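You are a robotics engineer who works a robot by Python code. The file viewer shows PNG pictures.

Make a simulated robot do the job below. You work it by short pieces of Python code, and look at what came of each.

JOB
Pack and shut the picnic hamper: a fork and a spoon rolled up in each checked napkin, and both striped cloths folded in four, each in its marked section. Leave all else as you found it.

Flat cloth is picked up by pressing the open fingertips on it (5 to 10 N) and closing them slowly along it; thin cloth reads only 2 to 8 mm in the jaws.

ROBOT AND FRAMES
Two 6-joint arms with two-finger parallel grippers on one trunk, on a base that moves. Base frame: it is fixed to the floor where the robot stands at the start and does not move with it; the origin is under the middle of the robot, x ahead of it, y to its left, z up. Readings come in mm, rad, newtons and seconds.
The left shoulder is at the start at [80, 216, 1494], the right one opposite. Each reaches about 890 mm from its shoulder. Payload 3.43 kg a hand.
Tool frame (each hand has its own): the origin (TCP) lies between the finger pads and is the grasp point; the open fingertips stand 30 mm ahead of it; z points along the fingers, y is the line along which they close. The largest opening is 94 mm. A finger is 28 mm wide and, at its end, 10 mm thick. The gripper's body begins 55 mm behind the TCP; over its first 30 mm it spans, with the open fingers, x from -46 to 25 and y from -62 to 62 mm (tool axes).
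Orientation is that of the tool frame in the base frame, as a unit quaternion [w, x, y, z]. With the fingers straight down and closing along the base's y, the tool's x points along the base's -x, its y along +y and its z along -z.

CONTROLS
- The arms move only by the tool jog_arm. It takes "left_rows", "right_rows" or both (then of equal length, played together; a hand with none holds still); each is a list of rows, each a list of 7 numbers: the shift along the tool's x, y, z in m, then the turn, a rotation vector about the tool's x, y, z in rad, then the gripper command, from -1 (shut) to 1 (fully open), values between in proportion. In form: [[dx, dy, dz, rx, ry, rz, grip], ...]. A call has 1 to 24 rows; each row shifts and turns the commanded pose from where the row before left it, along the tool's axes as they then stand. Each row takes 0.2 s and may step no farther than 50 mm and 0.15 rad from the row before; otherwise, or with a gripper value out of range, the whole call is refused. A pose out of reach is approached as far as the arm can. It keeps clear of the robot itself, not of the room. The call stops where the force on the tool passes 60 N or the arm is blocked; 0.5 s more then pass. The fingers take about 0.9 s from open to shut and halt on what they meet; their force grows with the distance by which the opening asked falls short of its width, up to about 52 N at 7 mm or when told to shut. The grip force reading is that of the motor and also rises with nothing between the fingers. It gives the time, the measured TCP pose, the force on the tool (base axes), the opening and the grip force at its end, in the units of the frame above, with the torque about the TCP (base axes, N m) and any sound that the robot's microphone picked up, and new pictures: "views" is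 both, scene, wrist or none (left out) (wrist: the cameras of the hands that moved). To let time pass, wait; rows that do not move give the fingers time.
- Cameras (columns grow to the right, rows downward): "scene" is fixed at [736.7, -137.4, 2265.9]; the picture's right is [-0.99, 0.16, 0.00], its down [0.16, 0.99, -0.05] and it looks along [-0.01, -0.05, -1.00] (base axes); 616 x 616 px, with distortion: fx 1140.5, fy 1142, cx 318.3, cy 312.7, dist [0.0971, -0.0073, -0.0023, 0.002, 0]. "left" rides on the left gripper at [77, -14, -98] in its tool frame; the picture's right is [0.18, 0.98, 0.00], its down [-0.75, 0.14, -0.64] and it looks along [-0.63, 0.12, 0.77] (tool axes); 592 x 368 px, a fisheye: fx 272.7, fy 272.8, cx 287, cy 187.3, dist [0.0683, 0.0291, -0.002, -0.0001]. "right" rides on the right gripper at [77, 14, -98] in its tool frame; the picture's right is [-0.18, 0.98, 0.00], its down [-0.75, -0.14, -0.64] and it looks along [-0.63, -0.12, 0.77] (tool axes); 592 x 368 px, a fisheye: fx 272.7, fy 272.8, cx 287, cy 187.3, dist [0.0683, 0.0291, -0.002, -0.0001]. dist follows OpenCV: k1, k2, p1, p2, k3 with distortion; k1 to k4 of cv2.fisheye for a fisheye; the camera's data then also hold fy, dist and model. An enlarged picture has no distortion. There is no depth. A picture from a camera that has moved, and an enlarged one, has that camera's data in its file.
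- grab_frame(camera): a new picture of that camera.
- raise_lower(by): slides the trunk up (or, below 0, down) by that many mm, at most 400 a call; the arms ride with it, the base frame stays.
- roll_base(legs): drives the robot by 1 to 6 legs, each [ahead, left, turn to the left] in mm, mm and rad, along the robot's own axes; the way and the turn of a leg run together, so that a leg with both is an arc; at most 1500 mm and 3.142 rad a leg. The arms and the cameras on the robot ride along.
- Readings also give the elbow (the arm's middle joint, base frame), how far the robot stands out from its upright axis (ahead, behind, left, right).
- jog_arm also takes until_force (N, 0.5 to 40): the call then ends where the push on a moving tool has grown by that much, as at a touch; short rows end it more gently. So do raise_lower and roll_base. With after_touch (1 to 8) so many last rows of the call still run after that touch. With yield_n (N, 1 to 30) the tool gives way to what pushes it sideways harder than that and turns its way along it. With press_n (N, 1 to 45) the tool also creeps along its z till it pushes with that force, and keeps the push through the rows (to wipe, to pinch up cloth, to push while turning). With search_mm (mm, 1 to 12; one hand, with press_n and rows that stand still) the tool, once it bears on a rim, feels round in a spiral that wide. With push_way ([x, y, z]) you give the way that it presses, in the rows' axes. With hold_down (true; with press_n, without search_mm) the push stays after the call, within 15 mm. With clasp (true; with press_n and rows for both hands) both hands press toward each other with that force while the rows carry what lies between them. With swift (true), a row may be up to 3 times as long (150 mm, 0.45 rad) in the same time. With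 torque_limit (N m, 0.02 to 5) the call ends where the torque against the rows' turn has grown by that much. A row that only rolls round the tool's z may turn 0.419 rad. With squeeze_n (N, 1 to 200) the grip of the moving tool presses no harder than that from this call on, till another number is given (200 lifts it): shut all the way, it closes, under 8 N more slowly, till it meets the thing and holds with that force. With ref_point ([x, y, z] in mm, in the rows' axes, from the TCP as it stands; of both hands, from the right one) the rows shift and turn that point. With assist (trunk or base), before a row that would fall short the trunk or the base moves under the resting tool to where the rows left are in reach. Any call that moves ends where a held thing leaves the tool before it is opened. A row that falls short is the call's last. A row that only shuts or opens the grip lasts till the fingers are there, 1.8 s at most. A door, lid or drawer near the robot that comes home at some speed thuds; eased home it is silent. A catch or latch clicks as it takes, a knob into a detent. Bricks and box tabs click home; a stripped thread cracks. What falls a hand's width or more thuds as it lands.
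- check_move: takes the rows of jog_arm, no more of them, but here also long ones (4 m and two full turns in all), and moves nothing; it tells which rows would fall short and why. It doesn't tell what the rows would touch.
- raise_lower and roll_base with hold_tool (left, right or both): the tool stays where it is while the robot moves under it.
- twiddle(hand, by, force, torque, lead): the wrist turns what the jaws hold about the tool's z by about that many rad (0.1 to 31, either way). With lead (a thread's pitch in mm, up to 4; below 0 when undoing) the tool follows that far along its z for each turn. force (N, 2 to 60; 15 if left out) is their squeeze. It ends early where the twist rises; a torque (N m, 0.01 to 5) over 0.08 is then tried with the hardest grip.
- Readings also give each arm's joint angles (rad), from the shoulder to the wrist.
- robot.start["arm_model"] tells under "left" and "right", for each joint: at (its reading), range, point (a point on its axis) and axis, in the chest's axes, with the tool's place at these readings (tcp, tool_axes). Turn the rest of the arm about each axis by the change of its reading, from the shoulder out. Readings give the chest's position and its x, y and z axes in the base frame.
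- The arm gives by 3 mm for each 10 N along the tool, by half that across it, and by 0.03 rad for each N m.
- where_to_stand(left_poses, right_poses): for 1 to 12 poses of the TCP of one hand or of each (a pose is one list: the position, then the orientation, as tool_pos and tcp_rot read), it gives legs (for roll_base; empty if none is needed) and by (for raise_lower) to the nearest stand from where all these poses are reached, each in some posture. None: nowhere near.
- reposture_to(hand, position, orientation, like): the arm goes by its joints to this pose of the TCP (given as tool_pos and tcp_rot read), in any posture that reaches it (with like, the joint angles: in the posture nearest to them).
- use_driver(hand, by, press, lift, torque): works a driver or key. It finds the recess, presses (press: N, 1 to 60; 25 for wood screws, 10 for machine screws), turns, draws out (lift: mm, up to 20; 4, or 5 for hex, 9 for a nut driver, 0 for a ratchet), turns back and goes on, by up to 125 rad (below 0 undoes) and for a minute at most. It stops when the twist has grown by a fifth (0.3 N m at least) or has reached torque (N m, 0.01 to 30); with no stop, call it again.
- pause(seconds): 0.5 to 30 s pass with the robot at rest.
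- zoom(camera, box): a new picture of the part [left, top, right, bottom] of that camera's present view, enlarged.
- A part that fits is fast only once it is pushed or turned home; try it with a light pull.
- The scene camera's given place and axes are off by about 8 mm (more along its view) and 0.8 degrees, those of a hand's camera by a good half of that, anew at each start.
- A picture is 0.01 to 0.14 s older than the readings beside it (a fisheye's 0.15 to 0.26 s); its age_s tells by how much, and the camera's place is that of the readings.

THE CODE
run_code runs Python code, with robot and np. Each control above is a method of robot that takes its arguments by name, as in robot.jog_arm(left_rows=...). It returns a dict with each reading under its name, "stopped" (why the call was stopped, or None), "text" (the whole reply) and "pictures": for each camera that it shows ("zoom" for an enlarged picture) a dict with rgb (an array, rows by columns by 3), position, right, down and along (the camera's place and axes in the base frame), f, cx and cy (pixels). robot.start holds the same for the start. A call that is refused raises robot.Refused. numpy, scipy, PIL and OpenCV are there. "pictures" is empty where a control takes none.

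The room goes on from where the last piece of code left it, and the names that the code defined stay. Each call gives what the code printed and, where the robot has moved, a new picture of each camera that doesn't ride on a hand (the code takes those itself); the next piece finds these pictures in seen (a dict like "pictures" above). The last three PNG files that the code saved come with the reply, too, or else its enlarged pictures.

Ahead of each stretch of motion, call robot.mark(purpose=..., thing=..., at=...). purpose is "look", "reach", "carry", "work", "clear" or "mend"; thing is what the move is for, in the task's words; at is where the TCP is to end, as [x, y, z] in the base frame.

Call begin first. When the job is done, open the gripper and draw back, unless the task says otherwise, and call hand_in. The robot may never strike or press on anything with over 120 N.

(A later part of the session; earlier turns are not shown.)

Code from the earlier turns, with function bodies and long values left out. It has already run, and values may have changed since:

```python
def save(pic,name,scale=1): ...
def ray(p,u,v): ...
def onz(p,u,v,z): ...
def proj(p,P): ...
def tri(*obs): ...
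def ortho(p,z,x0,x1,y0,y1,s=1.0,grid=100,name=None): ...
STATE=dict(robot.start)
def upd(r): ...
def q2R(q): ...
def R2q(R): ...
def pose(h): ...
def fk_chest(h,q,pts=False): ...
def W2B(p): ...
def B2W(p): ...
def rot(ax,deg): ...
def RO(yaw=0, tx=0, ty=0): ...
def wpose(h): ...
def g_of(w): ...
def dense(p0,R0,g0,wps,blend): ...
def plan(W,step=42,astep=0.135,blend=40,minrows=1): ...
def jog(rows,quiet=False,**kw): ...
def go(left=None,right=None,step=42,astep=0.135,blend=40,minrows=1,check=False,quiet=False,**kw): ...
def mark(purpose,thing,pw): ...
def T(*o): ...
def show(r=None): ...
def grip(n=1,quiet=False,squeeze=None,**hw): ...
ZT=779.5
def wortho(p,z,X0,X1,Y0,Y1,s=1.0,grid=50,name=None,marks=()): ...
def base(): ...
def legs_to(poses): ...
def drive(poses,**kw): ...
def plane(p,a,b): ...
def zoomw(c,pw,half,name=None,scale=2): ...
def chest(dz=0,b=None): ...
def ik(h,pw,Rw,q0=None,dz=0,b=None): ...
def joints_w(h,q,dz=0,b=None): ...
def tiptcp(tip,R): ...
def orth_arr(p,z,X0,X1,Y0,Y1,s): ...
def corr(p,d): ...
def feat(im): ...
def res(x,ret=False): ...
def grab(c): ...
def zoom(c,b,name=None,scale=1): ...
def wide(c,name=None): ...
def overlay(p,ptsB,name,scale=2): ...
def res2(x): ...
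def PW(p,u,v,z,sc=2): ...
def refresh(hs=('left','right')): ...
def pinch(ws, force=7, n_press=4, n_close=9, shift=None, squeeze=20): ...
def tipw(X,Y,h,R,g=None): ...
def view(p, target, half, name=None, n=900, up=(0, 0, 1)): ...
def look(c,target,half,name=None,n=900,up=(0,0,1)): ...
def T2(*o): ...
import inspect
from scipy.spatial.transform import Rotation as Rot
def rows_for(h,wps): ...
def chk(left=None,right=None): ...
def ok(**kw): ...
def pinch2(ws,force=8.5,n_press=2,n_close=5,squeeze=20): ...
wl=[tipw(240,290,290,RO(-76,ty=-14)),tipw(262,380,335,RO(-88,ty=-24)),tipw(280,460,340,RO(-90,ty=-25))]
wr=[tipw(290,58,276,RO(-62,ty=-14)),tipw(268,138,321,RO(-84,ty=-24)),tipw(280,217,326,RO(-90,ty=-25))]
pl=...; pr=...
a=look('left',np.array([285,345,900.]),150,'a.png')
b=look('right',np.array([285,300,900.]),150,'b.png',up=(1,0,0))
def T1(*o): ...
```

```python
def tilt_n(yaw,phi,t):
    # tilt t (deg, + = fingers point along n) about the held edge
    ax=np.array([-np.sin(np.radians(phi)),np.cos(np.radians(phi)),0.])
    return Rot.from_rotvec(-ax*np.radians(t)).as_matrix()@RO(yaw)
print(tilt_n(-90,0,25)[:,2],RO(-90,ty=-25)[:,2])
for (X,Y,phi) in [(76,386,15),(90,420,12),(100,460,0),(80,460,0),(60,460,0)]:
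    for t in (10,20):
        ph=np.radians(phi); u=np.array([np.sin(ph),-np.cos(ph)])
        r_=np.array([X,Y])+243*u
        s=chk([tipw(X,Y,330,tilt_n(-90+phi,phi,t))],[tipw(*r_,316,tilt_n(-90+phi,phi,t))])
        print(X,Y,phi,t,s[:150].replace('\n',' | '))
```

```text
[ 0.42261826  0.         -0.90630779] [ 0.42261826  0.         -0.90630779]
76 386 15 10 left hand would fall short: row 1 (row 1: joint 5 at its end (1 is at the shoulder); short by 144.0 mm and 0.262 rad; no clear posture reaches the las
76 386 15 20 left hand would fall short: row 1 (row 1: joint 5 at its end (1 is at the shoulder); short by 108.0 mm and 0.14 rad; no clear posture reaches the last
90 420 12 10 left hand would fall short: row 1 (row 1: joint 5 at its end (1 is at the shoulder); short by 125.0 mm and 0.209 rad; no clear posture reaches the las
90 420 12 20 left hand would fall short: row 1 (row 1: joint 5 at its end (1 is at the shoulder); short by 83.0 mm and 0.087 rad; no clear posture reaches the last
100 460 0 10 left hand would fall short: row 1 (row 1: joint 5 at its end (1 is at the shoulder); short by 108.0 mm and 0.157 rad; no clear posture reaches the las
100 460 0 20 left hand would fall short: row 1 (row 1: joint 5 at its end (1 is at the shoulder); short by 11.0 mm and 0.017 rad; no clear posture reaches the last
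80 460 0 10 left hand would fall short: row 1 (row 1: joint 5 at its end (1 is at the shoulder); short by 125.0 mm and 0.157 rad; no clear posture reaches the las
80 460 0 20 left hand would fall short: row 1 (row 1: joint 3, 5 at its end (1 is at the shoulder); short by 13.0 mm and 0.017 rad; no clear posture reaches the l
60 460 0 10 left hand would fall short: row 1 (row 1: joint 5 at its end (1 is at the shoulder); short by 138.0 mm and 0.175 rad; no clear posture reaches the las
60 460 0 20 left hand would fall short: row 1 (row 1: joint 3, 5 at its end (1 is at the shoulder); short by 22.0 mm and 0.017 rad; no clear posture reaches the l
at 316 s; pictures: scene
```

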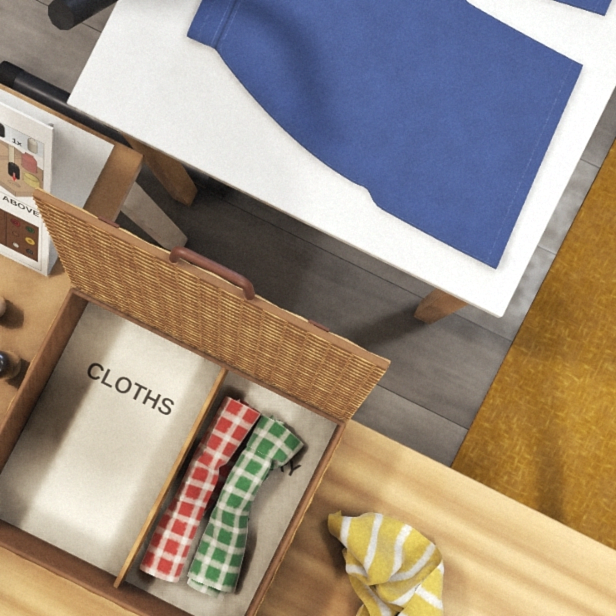

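```python
def pair(c,phi,t,hl,hr,sep=243,dn_r=0,shift=(0,0),yl=-90,yr=-90,gl=None,gr=None):
    ph=np.radians(phi); u=np.array([np.sin(ph),-np.cos(ph)]); n=np.array([np.cos(ph),np.sin(ph)])
    c=np.array(c,float)+np.array(shift,float)
    l=c-u*sep/2; r=c+u*sep/2+n*dn_r
    return tipw(l[0],l[1],hl,tilt_n(yl+phi,phi,t),gl), tipw(r[0],r[1],hr,tilt_n(yr+phi,phi,t),gr)
for back in (110,140):
  for phi,c0 in ((15,(65,255)),(15,(65,290)),(10,(60,310))):
    for t in (25,32):
        l,r=pair(c0,phi,t,332,318,shift=(back,0))
        print(back,phi,c0,t,chk([l],[r])[:130].replace('\n',' | '))
```

```text
110 15 (65, 255) 25 left hand would fall short: row 1 (row 1: joint 5 at its end (1 is at the shoulder); short by 29.0 mm and 0.052 rad; no clear post
110 15 (65, 255) 32 every row is in reach
110 15 (65, 290) 25 left hand would fall short: row 1 (row 1: joint 5 at its end (1 is at the shoulder); short by 13.0 mm and 0.017 rad; no clear post
110 15 (65, 290) 32 every row is in reach
110 10 (60, 310) 25 every row is in reach
110 10 (60, 310) 32 every row is in reach
140 15 (65, 255) 25 every row is in reach
140 15 (65, 255) 32 every row is in reach
140 15 (65, 290) 25 every row is in reach
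140 15 (65, 290) 32 every row is in reach
140 10 (60, 310) 25 every row is in reach
140 10 (60, 310) 32 every row is in reach
at 316 s; pictures: scene
```

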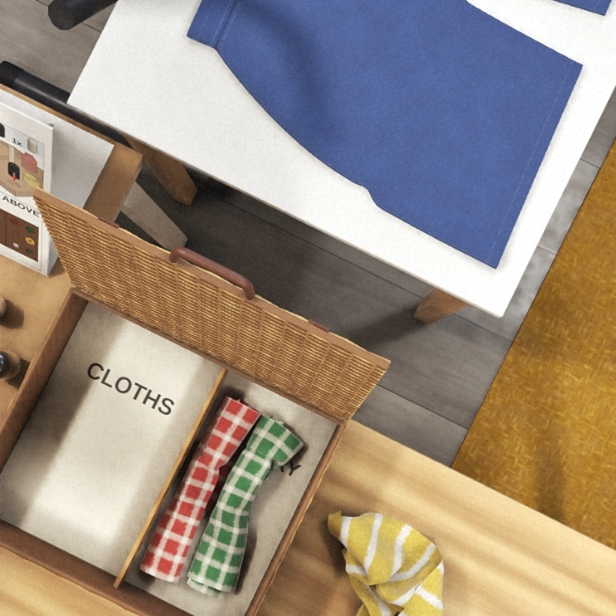

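```python
PHI=22; C0=np.array([70,250.]); ph=np.radians(PHI); N_=np.array([np.cos(ph),np.sin(ph)])
def sp(s,h,t,**k): return pair(C0+s*N_,PHI,t,h,h-14,**k)
l,r=pair(C0,PHI,34,332,318,shift=(110,0)); print(chk([l],[r])[:200])
mark('work','blue striped cloth, first fold',tipw(24,363,332,RO())[0])
b=base(); drive([(b[0]-112,b[1]+4,np.degrees(b[2]))]); refresh(); print(base()); show()
S=[pair((120,295),11,31,338,324),sp(0,333,34)]
ok(left=[s[0] for s in S],right=[s[1] for s in S],step=30)
```

```text
left hand would fall short: row 1 (row 1: joint 5 at its end (1 is at the shoulder); short by 8.0 mm and 0.017 rad; no clear posture reaches the last pose from here; it does with the base -100.0 mm ah
legs [[-112.07, -0.21, 0.0]] base [-352.  398.] -2.3
t=318.2 | l W[ 151.4  464.9 1149.4] z[ 0.42  0.01 -0.91] w=2.1 gf=22.4 F=[-0.  -1.7  0.5] | r W[ 151.4  222.1 1136.5] z[ 0.43  0.01 -0.9 ] w=2.4 gf=25.5 F=[-2.6  2.6 -0.6] 
[-352.25913425  398.27527206   -0.04061179]
t=318.2 | l W[ 156.5  464.3 1146.1] z[ 0.42  0.   -0.91] w=2.1 gf=22.4 F=[-0.  -1.7  0.5] | r W[ 160.4  219.5 1133.6] z[ 0.42  0.   -0.91] w=2.4 gf=25.5 F=[-2.6  2.6 -0.6] 
7 left hand would fall short: row 7 (row 7: joint 5 at its end (1 is at the shoulder); short by 9.0 mm and 0.017 rad; no clear posture reaches the last pose from here; it does with the base -100.0 mm ahead and 0.0 to the left; it does with the tool turned by [0.052, 0.209, -0.14] rad about the base axes; with assist the robot looks for a place from which the rows are in reach)
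at 319 s; pictures: scene
```

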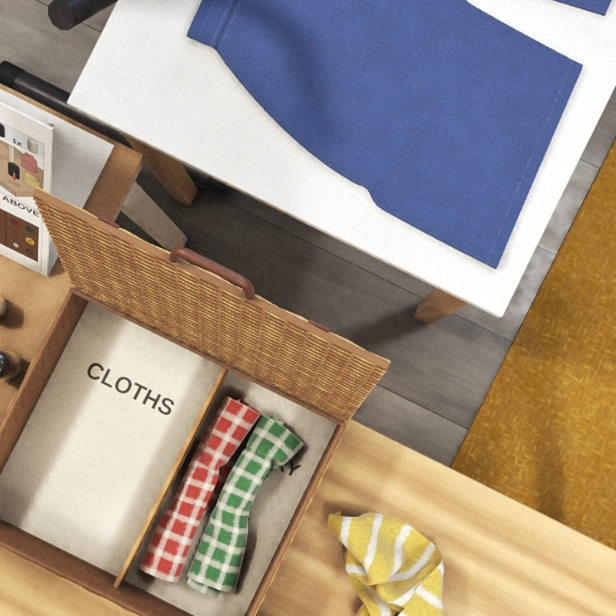

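```python
S=[pair((120,295),11,34,338,324),sp(0,332,39),sp(40,312,36),sp(122,280,30),sp(180,205,24),sp(238,135,18)]
L_=[s[0] for s in S]; R_=[s[1] for s in S]
print(chk(L_,R_))
ok(left=L_[:2],right=R_[:2],step=30)
ok(left=L_,right=R_,step=32,blend=20)
```

```text
left hand would fall short: row 2 (row 2: the arm would meet the robot's body; short by 23.0 mm and 0.052 rad; another posture of the arm reaches the last pose; with assist the robot looks for a place from which the rows are in reach)
7 left hand would fall short: row 7 (row 7: the arm would meet the robot's body; short by 22.0 mm and 0.052 rad; no clear posture reaches the last pose from here; it does with the base -100.0 mm ahead and 0.0 to the left; it does with the tool turned by [0.052, 0.192, -0.157] rad about the base axes; with assist the robot looks for a place from which the rows are in reach)
16 left hand would fall short: row 6 (row 6: the arm would meet the robot's body; short by 12.0 mm and 0.035 rad; another posture of the arm reaches the last pose; with assist the robot looks for a place from which the rows are in reach)
at 322 s; pictures: scene
```

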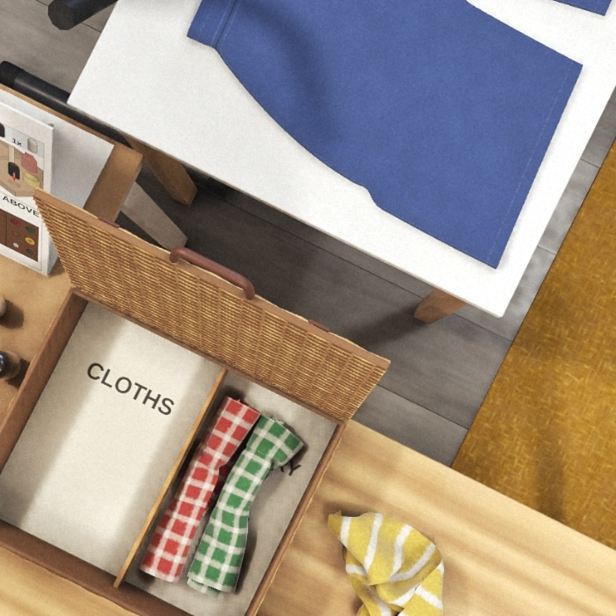

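```python
PHI=20; C0=np.array([72,258.]); ph=np.radians(PHI); N_=np.array([np.cos(ph),np.sin(ph)])
S=[pair((122,298),10,32,338,324),sp(0,329,35),sp(40,310,34),sp(120,280,29),sp(178,205,24),sp(235,135,18)]
L_=[s[0] for s in S]; R_=[s[1] for s in S]
if ok(left=L_[:2],right=R_[:2],step=30) and ok(left=L_,right=R_,step=30,blend=12):
    go(left=L_[:2],right=R_[:2],step=26)
    go(left=L_[2:],right=R_[2:],step=28,blend=20)
    upd(robot.pause(seconds=0.5))
    pl=wide('left','l.png'); pr=wide('right','r.png')
    wortho(pl,ZT+2,20,380,100,520,2,50,'a.png')
```

```text
6 every row is in reach
17 every row is in reach
t=324.8 | l W[  15.1  368.1 1134.4] z[ 0.54  0.2  -0.82] w=1.8 gf=21.9 F=[2.1 0.7 0.7] | r W[  92.1  140.2 1119.5] z[ 0.54  0.2  -0.82] w=2.4 gf=25.8 F=[-3.   5.5 -0.8] 
   {'left hand out of reach, approached as far as the arm can': "row 7 (row 7: the arm would meet the robot's body; short by 3.0 mm and 0.0 rad)"}
t=328.3 | l W[243.1 448.9 941.8] z[ 0.29  0.1  -0.95] w=1.8 gf=22.2 F=[ 0.7 -1.2  0. ] | r W[325.6 221.  926.8] z[ 0.29  0.11 -0.95] w=2.4 gf=25.5 F=[-2.1  3.4  0.5]
at 329 s; pictures: scene, l.png, r.png, a.png
```

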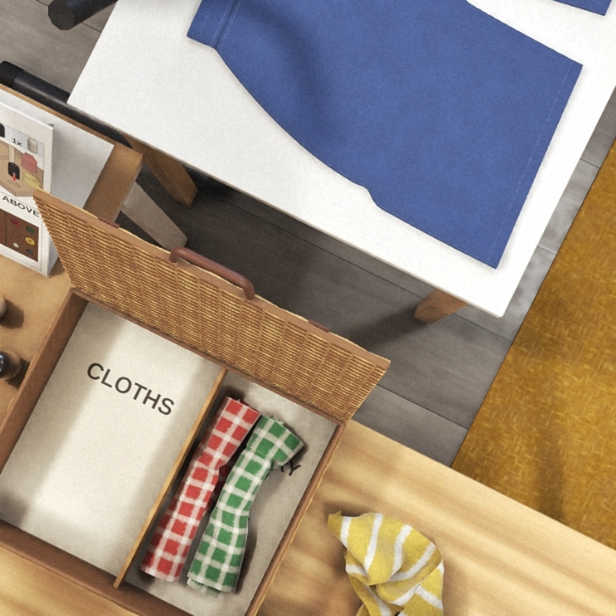

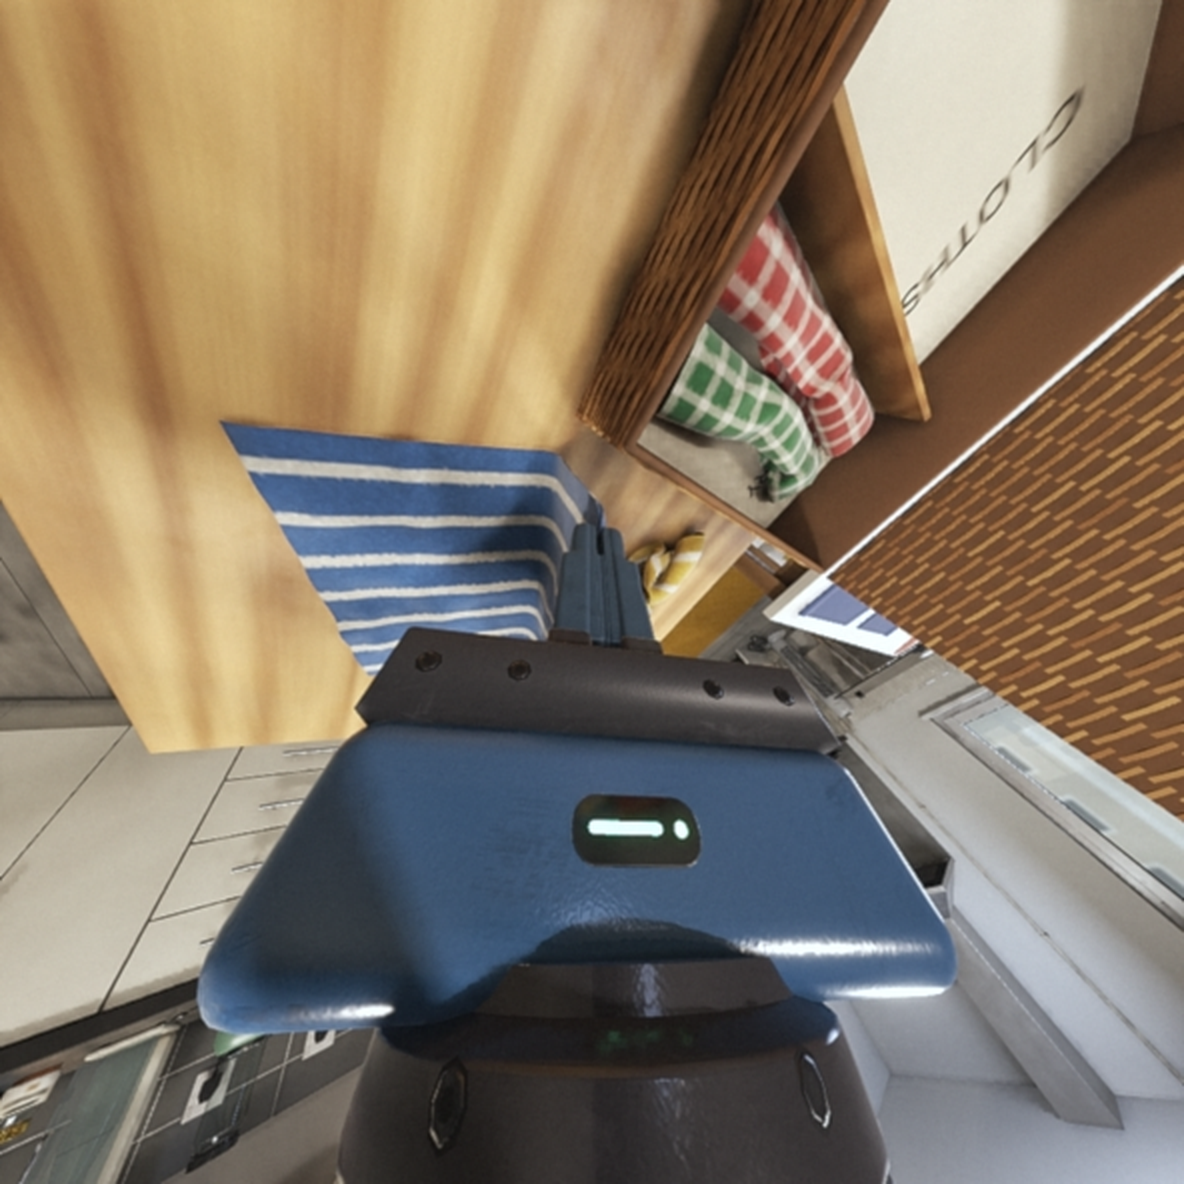

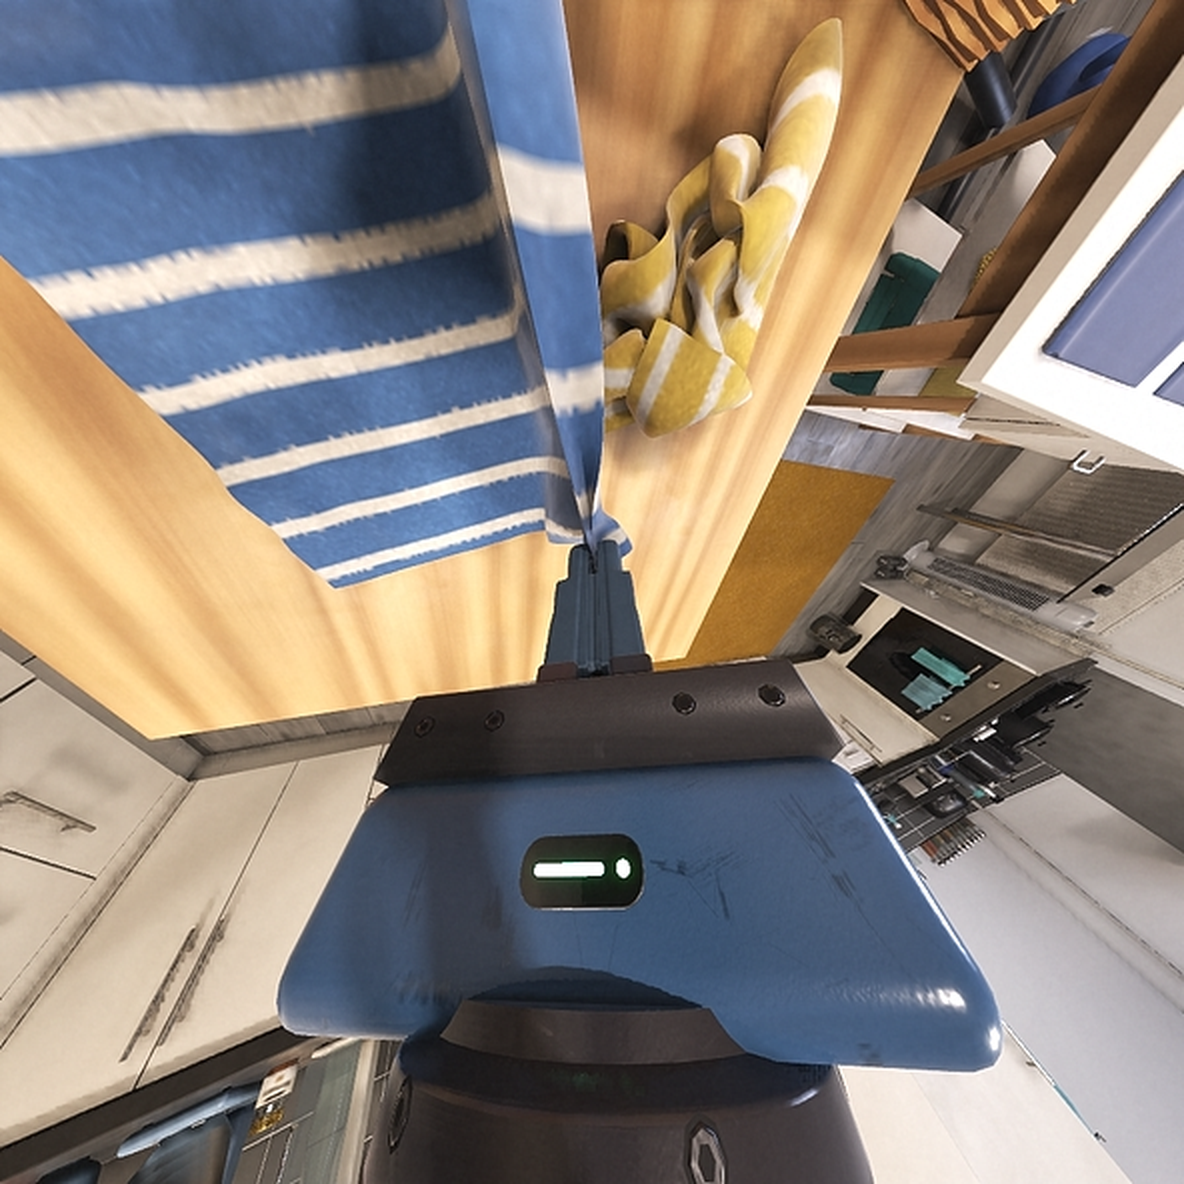

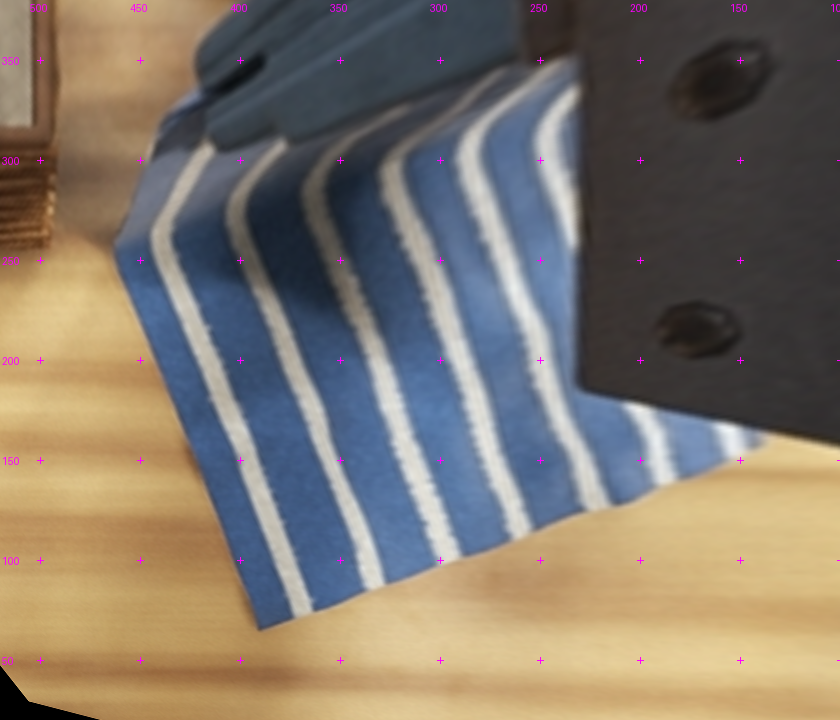

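```python
cL=PW(pl,220,421,ZT+2); cR=PW(pr,332,588,ZT+2); fL=PW(pl,556,453,ZT+6); fR=PW(pr,545,531,ZT+6)
U_=np.array([np.sin(ph),-np.cos(ph)])
def su(p): return np.array([(p[:2]-C0)@N_,(p[:2]-C0)@U_]).round(1)
for n,p in dict(cL=cL,cR=cR,fL=fL,fR=fR).items(): print(n,p.round(1),su(p))
for h in ('left','right'):
    p,R=wpose(h); t=p+30*R[:,2]; print(h,t.round(1),su(t),t[2]-ZT)
print(np.linalg.norm(cL-cR))
YR2=look('right',np.array([410,365,795.]),135,'c.png',up=(1,0,0))
a=look('left',wpose('left')[0]+30*wpose('left')[1][:,2],45,'a.png'); b=look('right',wpose('right')[0]+30*wpose('right')[1][:,2],45,'b.png')
```

```text
cL [ 65.1 390.7 781.5] [  38.9 -127.1]
cR [159.5 135.5 781.5] [ 40.3 145.1]
fL [253.6 464.2 785.5] [ 241.1 -131.7]
fR [328.4 191.  785.5] [218.  150.7]
left [251.4 451.7 913.7] [ 234.8 -120.7] 134.1533759744873
right [333.6 224.2 898.7] [234.3 121.3] 119.2447037928199
272.13203388140977
at 329 s; pictures: c.png, a.png, b.png
```

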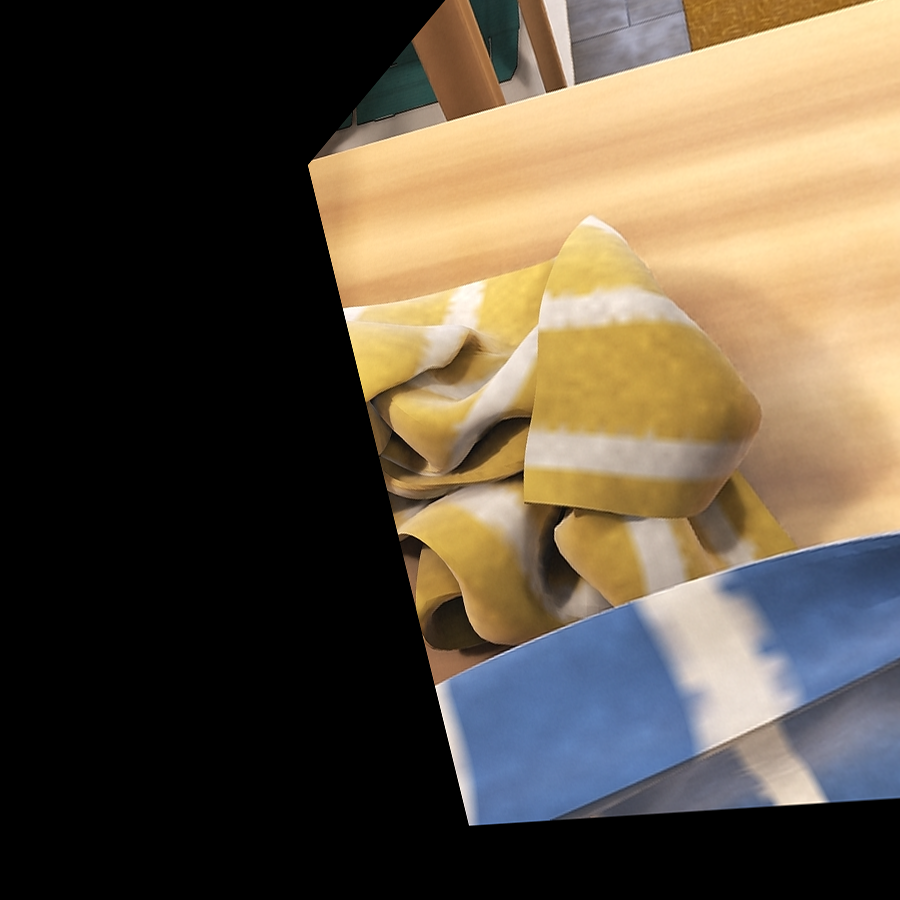

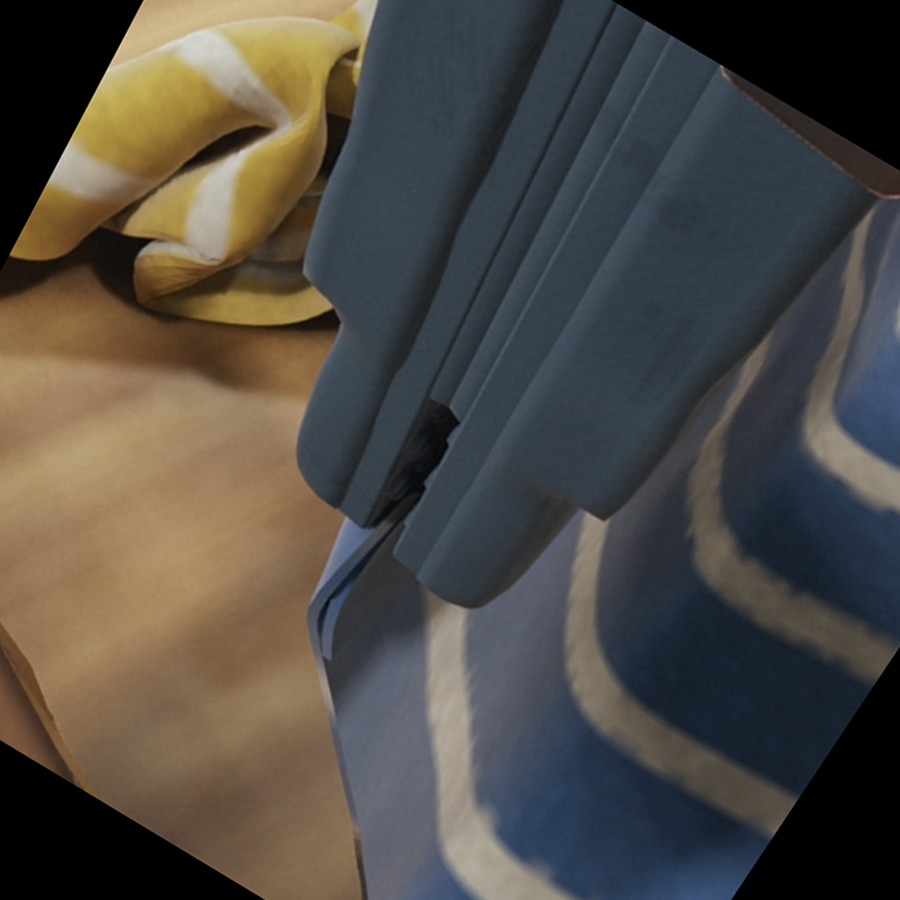

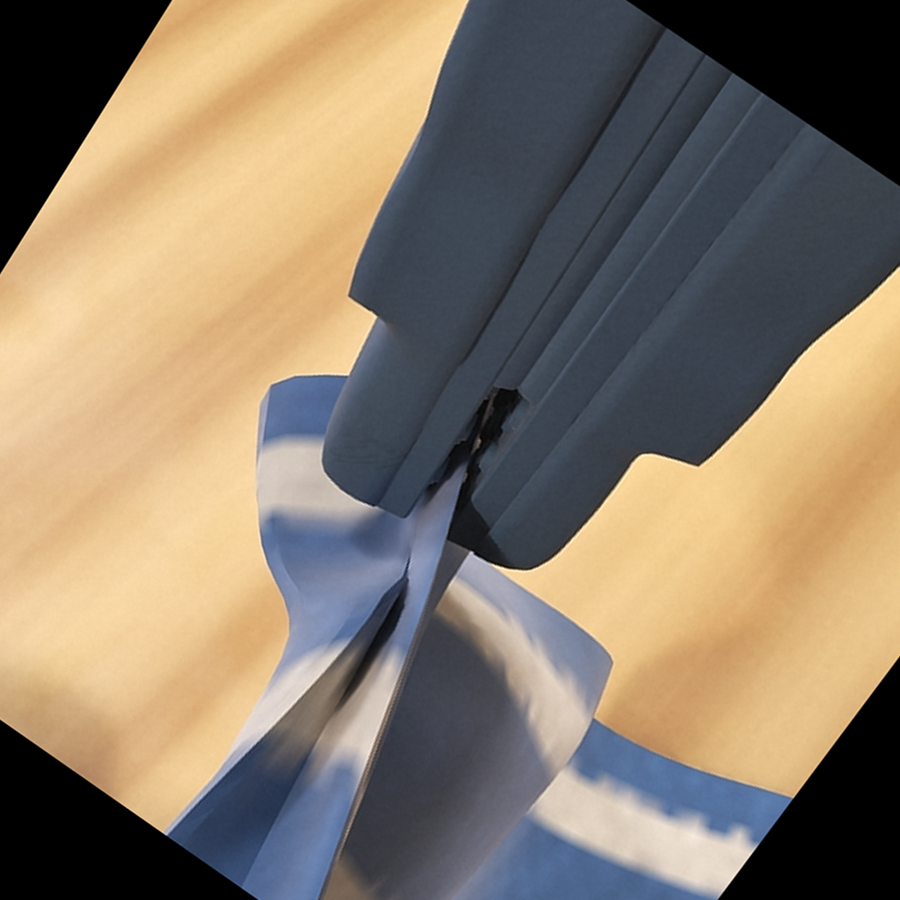

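```python
def su2(s,u): return C0+s*N_+u*U_
def wl_(s,u,h,t,g=None,yaw=-90): p=su2(s,u); return tipw(p[0],p[1],h,tilt_n(yaw+PHI,PHI,t),g)
L_=[wl_(195,-117,134,8),wl_(150,-113,116,-2),wl_(106,-112,76,-10),wl_(76,-112,32,-12),wl_(75,-112,14,-6)]
R_=[wl_(197,125,120,8),wl_(156,129,104,-2),wl_(116,130,69,-10),wl_(88.5,130,31,-12),wl_(87.5,130,14,-6)]
if ok(left=L_,right=R_,step=26,blend=15):
    go(left=L_,right=R_,step=26,blend=15)
    upd(robot.pause(seconds=0.5))
    pl=wide('left','l.png'); pr=wide('right','r.png')
    a=look('left',np.append(su2(70,-112),790),60,'a.png')
```

```text
8 right hand would fall short: row 5, 6, 7 (row 5: the arm is stretched; short by 7.0 mm and 0.017 rad; the last pose is in reach with the trunk moved by -100.0 mm; with assist the robot looks for a place from which the rows are in reach)
at 329 s; pictures: scene
```

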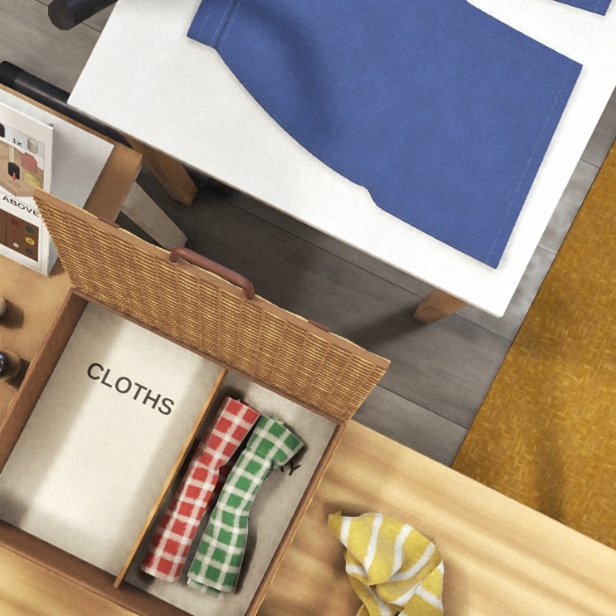

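```python
upd(robot.raise_lower(by=-125,hold_tool='both')); show(); print(STATE['chest position'])
if ok(left=L_,right=R_,step=26,blend=15):
    go(left=L_,right=R_,step=26,blend=15)
    upd(robot.pause(seconds=0.5))
    pl=wide('left','l.png'); pr=wide('right','r.png')
    a=look('left',np.append(su2(70,-112),790),60,'a.png')
```

```text
t=331.4 | l W[243.2 448.5 942.8] z[ 0.29  0.1  -0.95] w=1.8 gf=22.2 F=[1.  0.3 0. ] | r W[325.1 221.2 927.8] z[ 0.29  0.11 -0.95] w=2.4 gf=25.6 F=[-2.8  3.5  0.2] 
[1168.6, 723.1, 1379.1]
8 every row is in reach
t=333.6 | l W[106.9 390.3 823.6] z[-0.1  -0.04 -0.99] w=1.8 gf=22.4 F=[ 0.8 -1.9 -0.2] | r W[200.9 167.4 823.2] z[-0.1  -0.04 -0.99] w=2.4 gf=25.6 F=[-1.7  1.4  0.2]
at 334 s; pictures: scene, l.png, r.png, a.png
```

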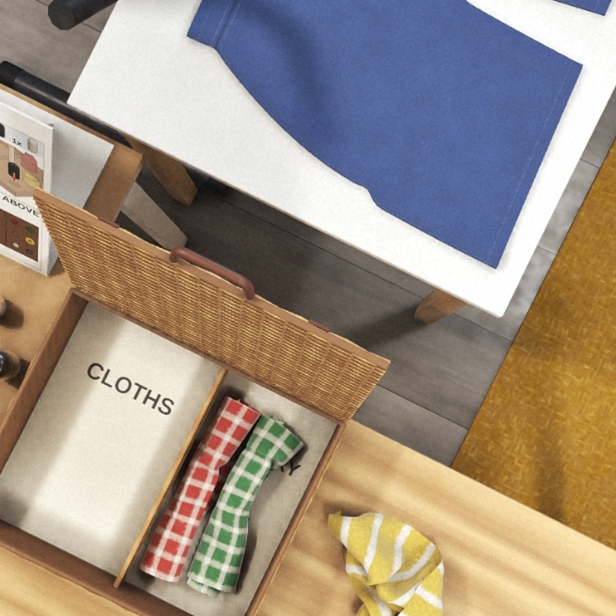

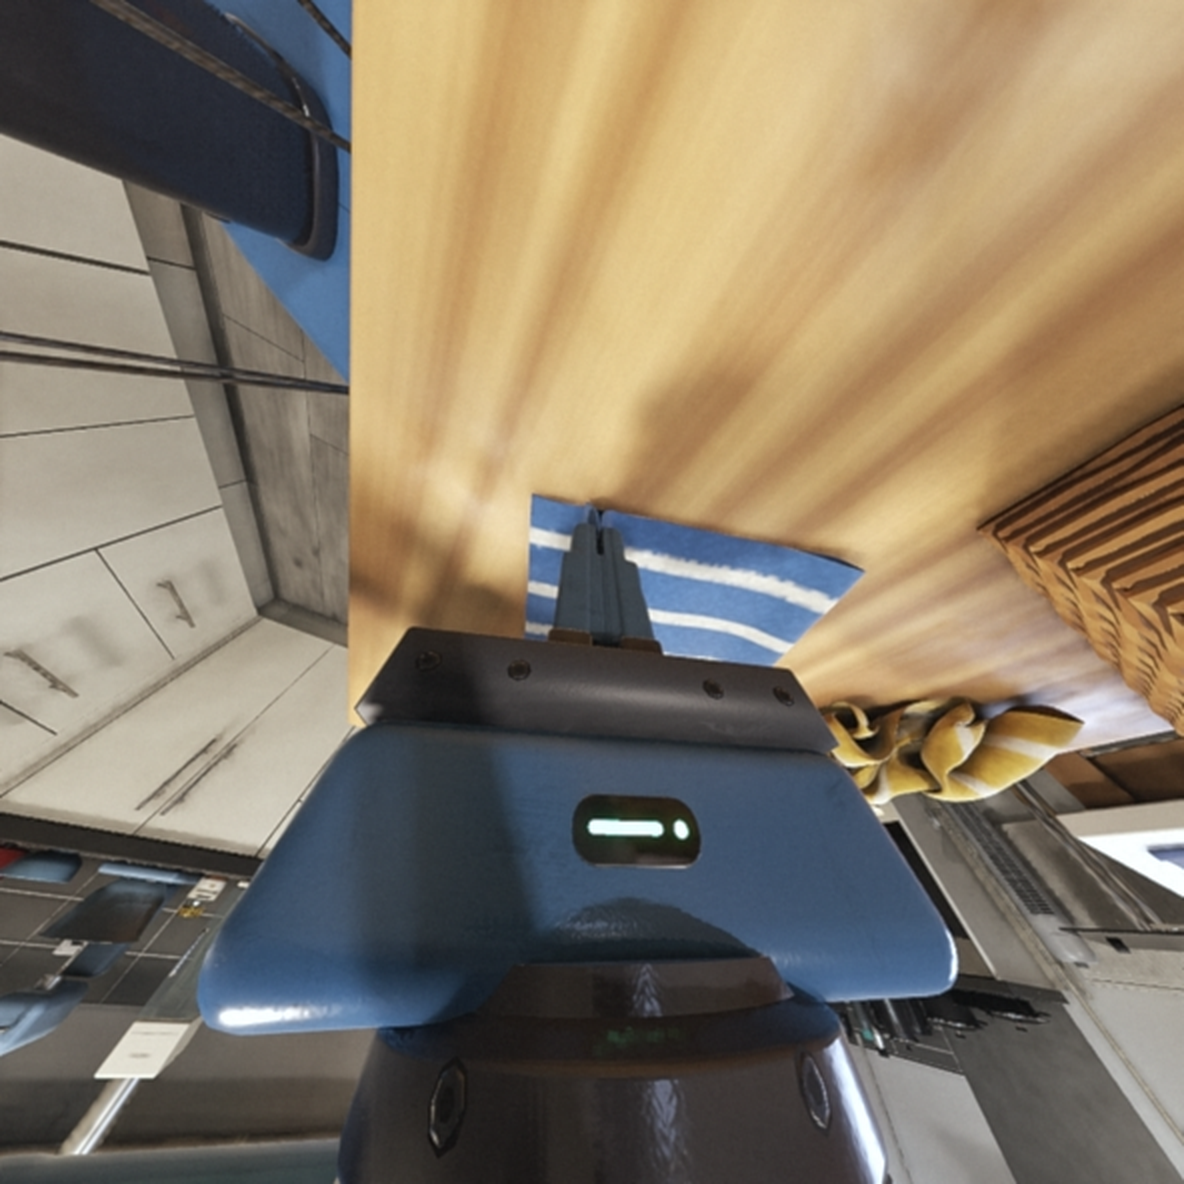

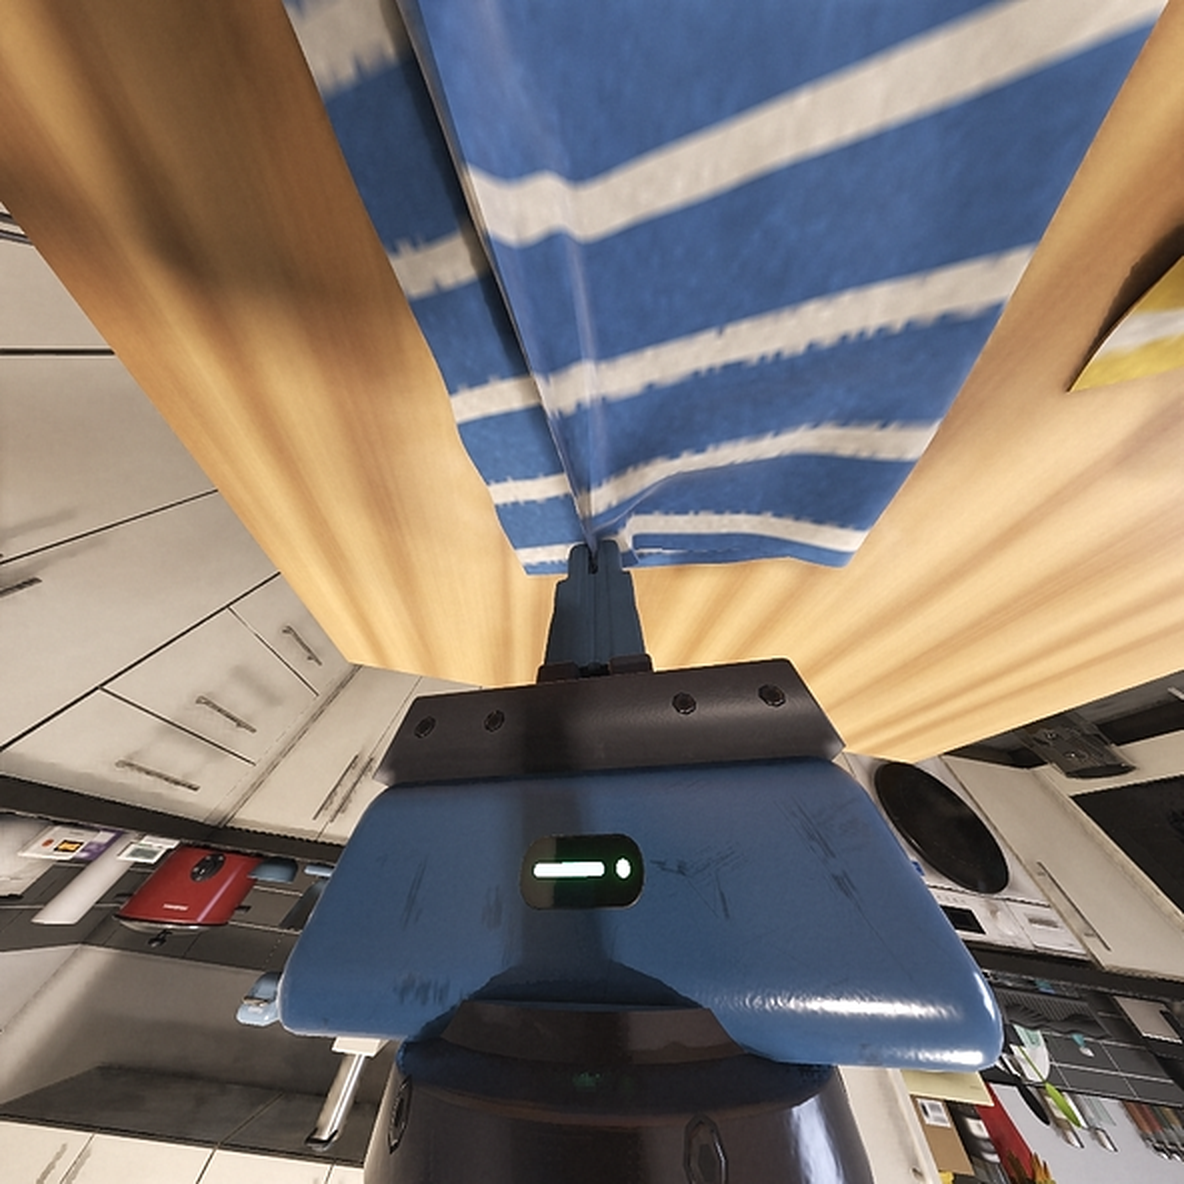

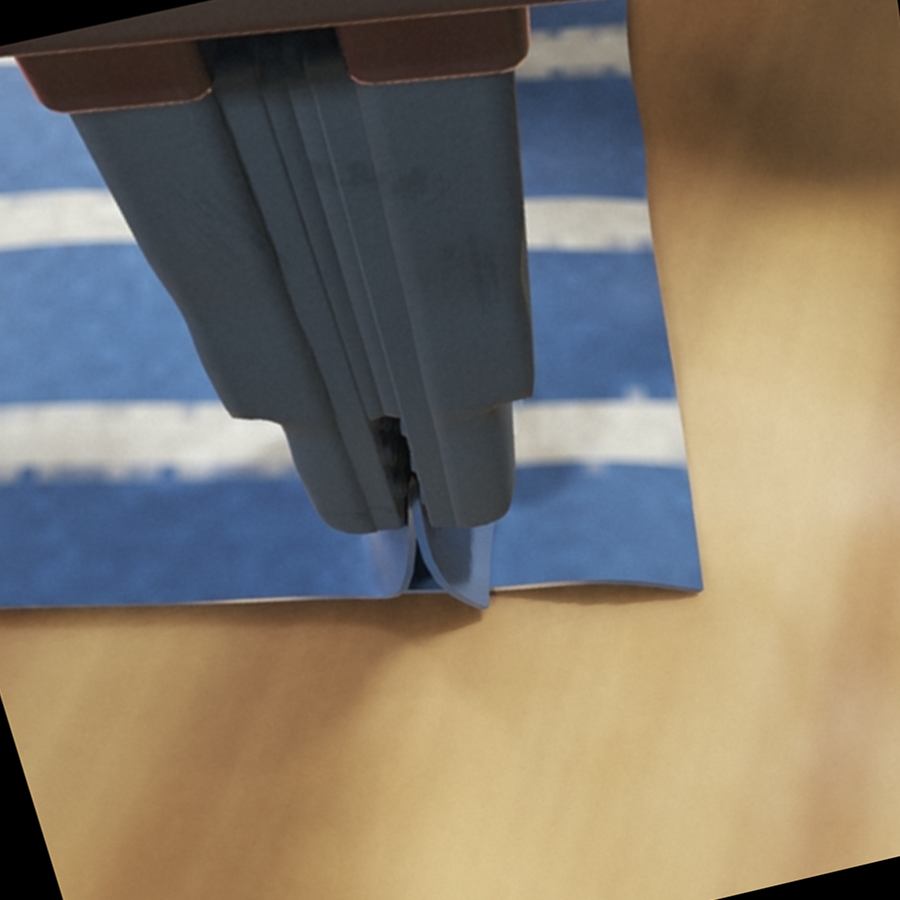

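```python
go(left=[wl_(75,-112,5,0)],right=[wl_(87.5,130,5,0)],step=10,quiet=True)
def unpleat(ws,sign,force=3.5,n=5,w0=2):
    kw={}
    for h,w in ws.items():
        rows=[]
        for i in range(n+2):
            f=min(1,(i+1)/n); 
            g=g_of(w0+(w-w0)*f)
            dy=sign[h]*(w-w0)/2/n/1000 if 1<=i<=n else 0.0
            if i==0: dy=sign[h]*0.0003
            if i==n+1: dy=sign[h]*0.0003
            rows.append([0,dy,0,0,0,0,float(g)])
        kw[h]=rows
    return jog(kw,press_n=force)
mark('clear','blue striped cloth, let go of the corners',wl_(60,-112,5,0)[0])
unpleat({'left':31,'right':46},{'left':-1,'right':-1})
upd(robot.pause(seconds=0.5))
pr=wide('right','r.png')
a=look('left',np.append(su2(65,-112),790),60,'a.png')
```

```text
t=337.2 | l W[ 89.8 384.2 812.4] z[ 0.    0.01 -1.  ] w=31.1 gf=0.1 F=[2.  0.7 3.8] | r W[177.7 158.1 812.4] z[ 0.01  0.   -1.  ] w=46.2 gf=0.0 F=[2.2 1.1 3.9]
at 338 s; pictures: scene, r.png, a.png
```

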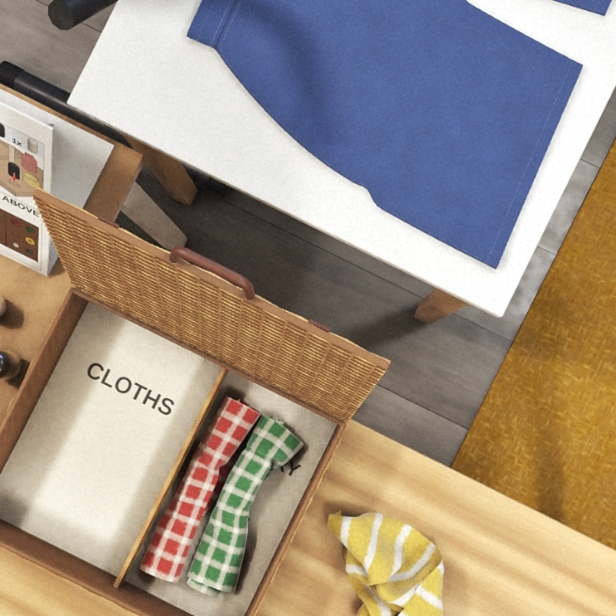

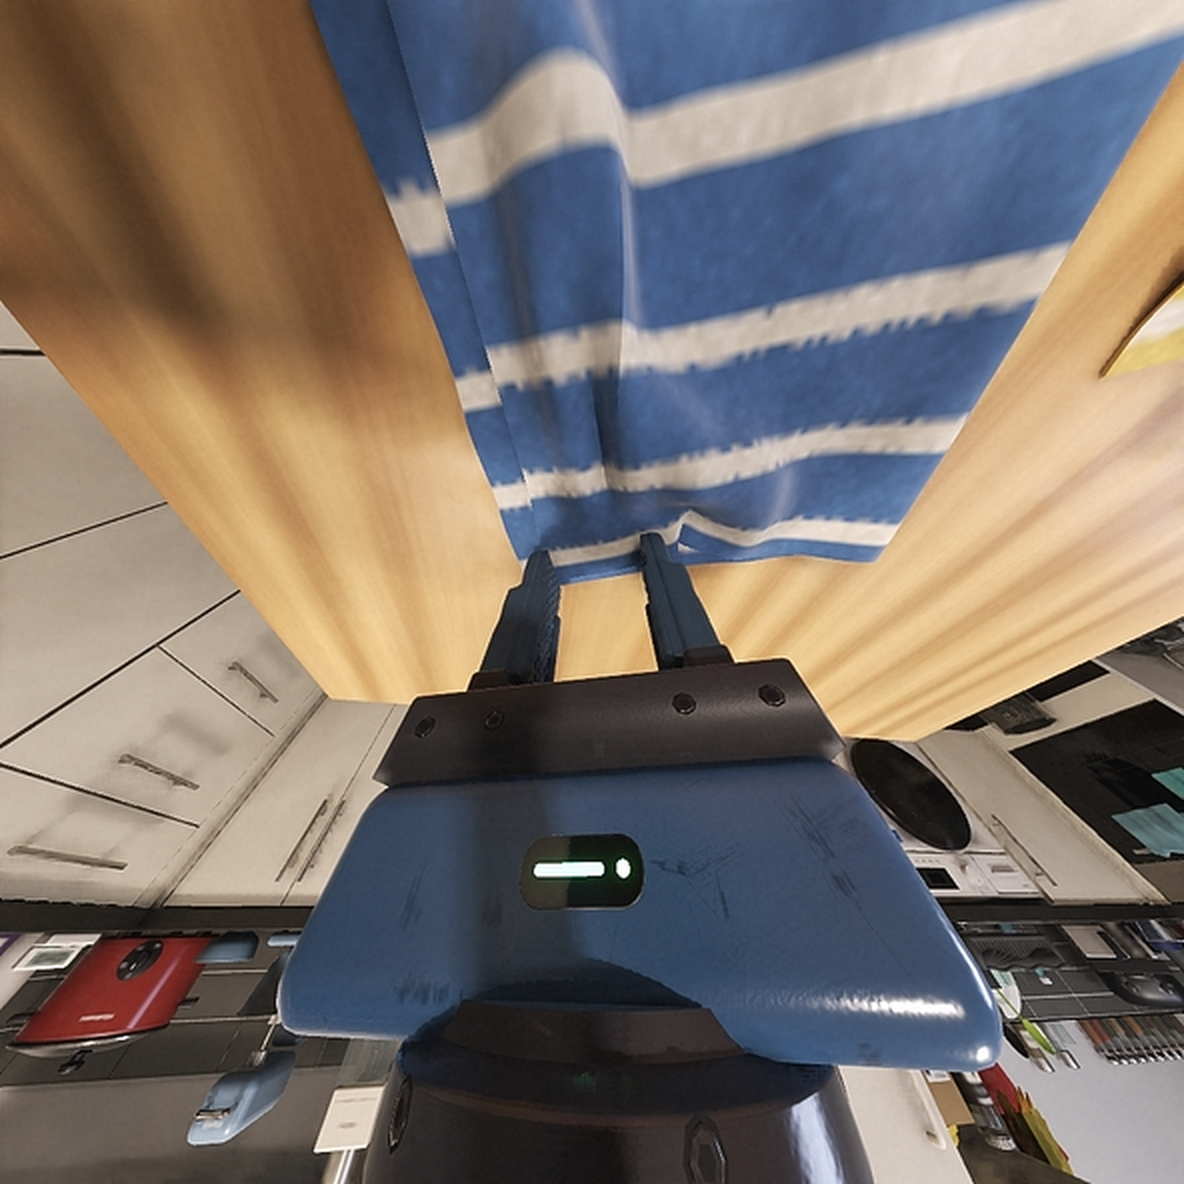

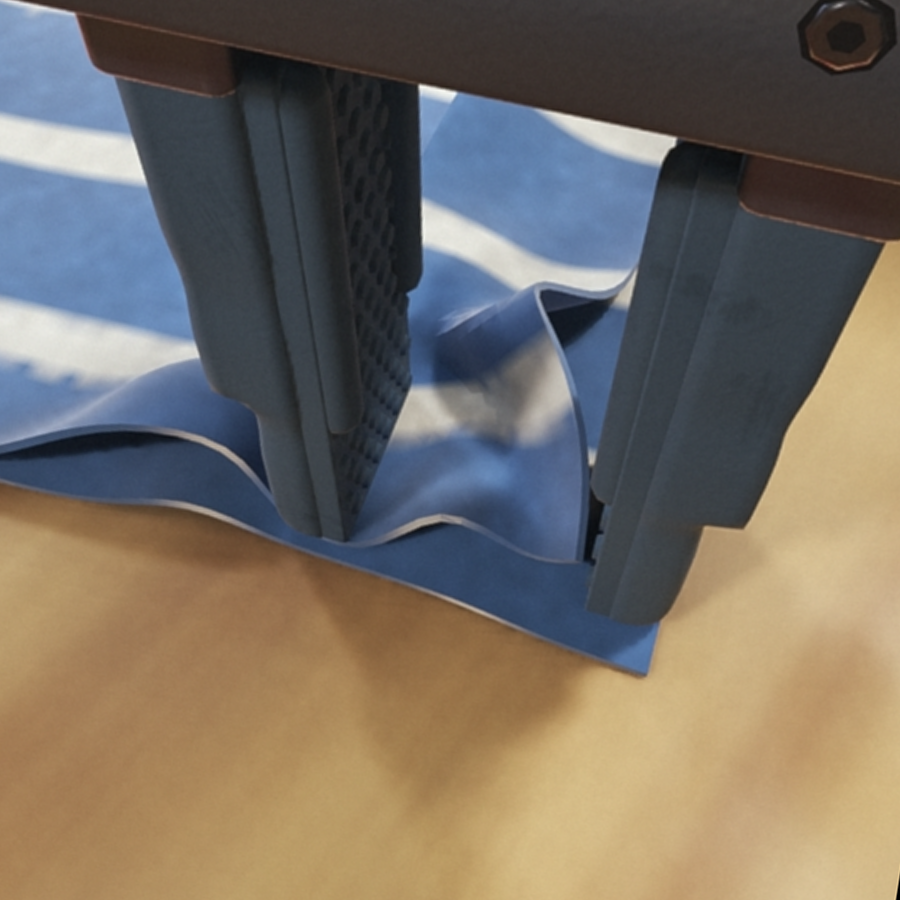

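```python
mark('reach','blue striped cloth, middle line for the second fold',wl_(200,9,3,0)[0])
L_=[wl_(60,-112,28,0,g_of(31)),wl_(150,-75,85,0,g_of(44),yaw=-135),wl_(206,9,112,0,g_of(48),yaw=-180)]
R_=[wl_(64,130,28,0,g_of(46)),wl_(52,85,85,0,g_of(48),yaw=-45),wl_(56,9,112,0,g_of(48),yaw=0)]
if ok(left=L_,right=R_,step=36,blend=15):
    go(left=L_,right=R_,step=36,blend=15)
    upd(robot.pause(seconds=0.5))
    pl=wide('left','l.png'); pr=wide('right','r.png')
```

```text
13 every row is in reach
t=340.8 | l W[269.  320.3 919.9] z[-0.01 -0.   -1.  ] w=47.9 gf=0.0 F=[ 0.   1.  -3.2] | r W[127.6 268.3 920.3] z[-0. -0. -1.] w=46.2 gf=0.0 F=[-0.3  0.9 -1.3]
at 341 s; pictures: scene, l.png, r.png
```

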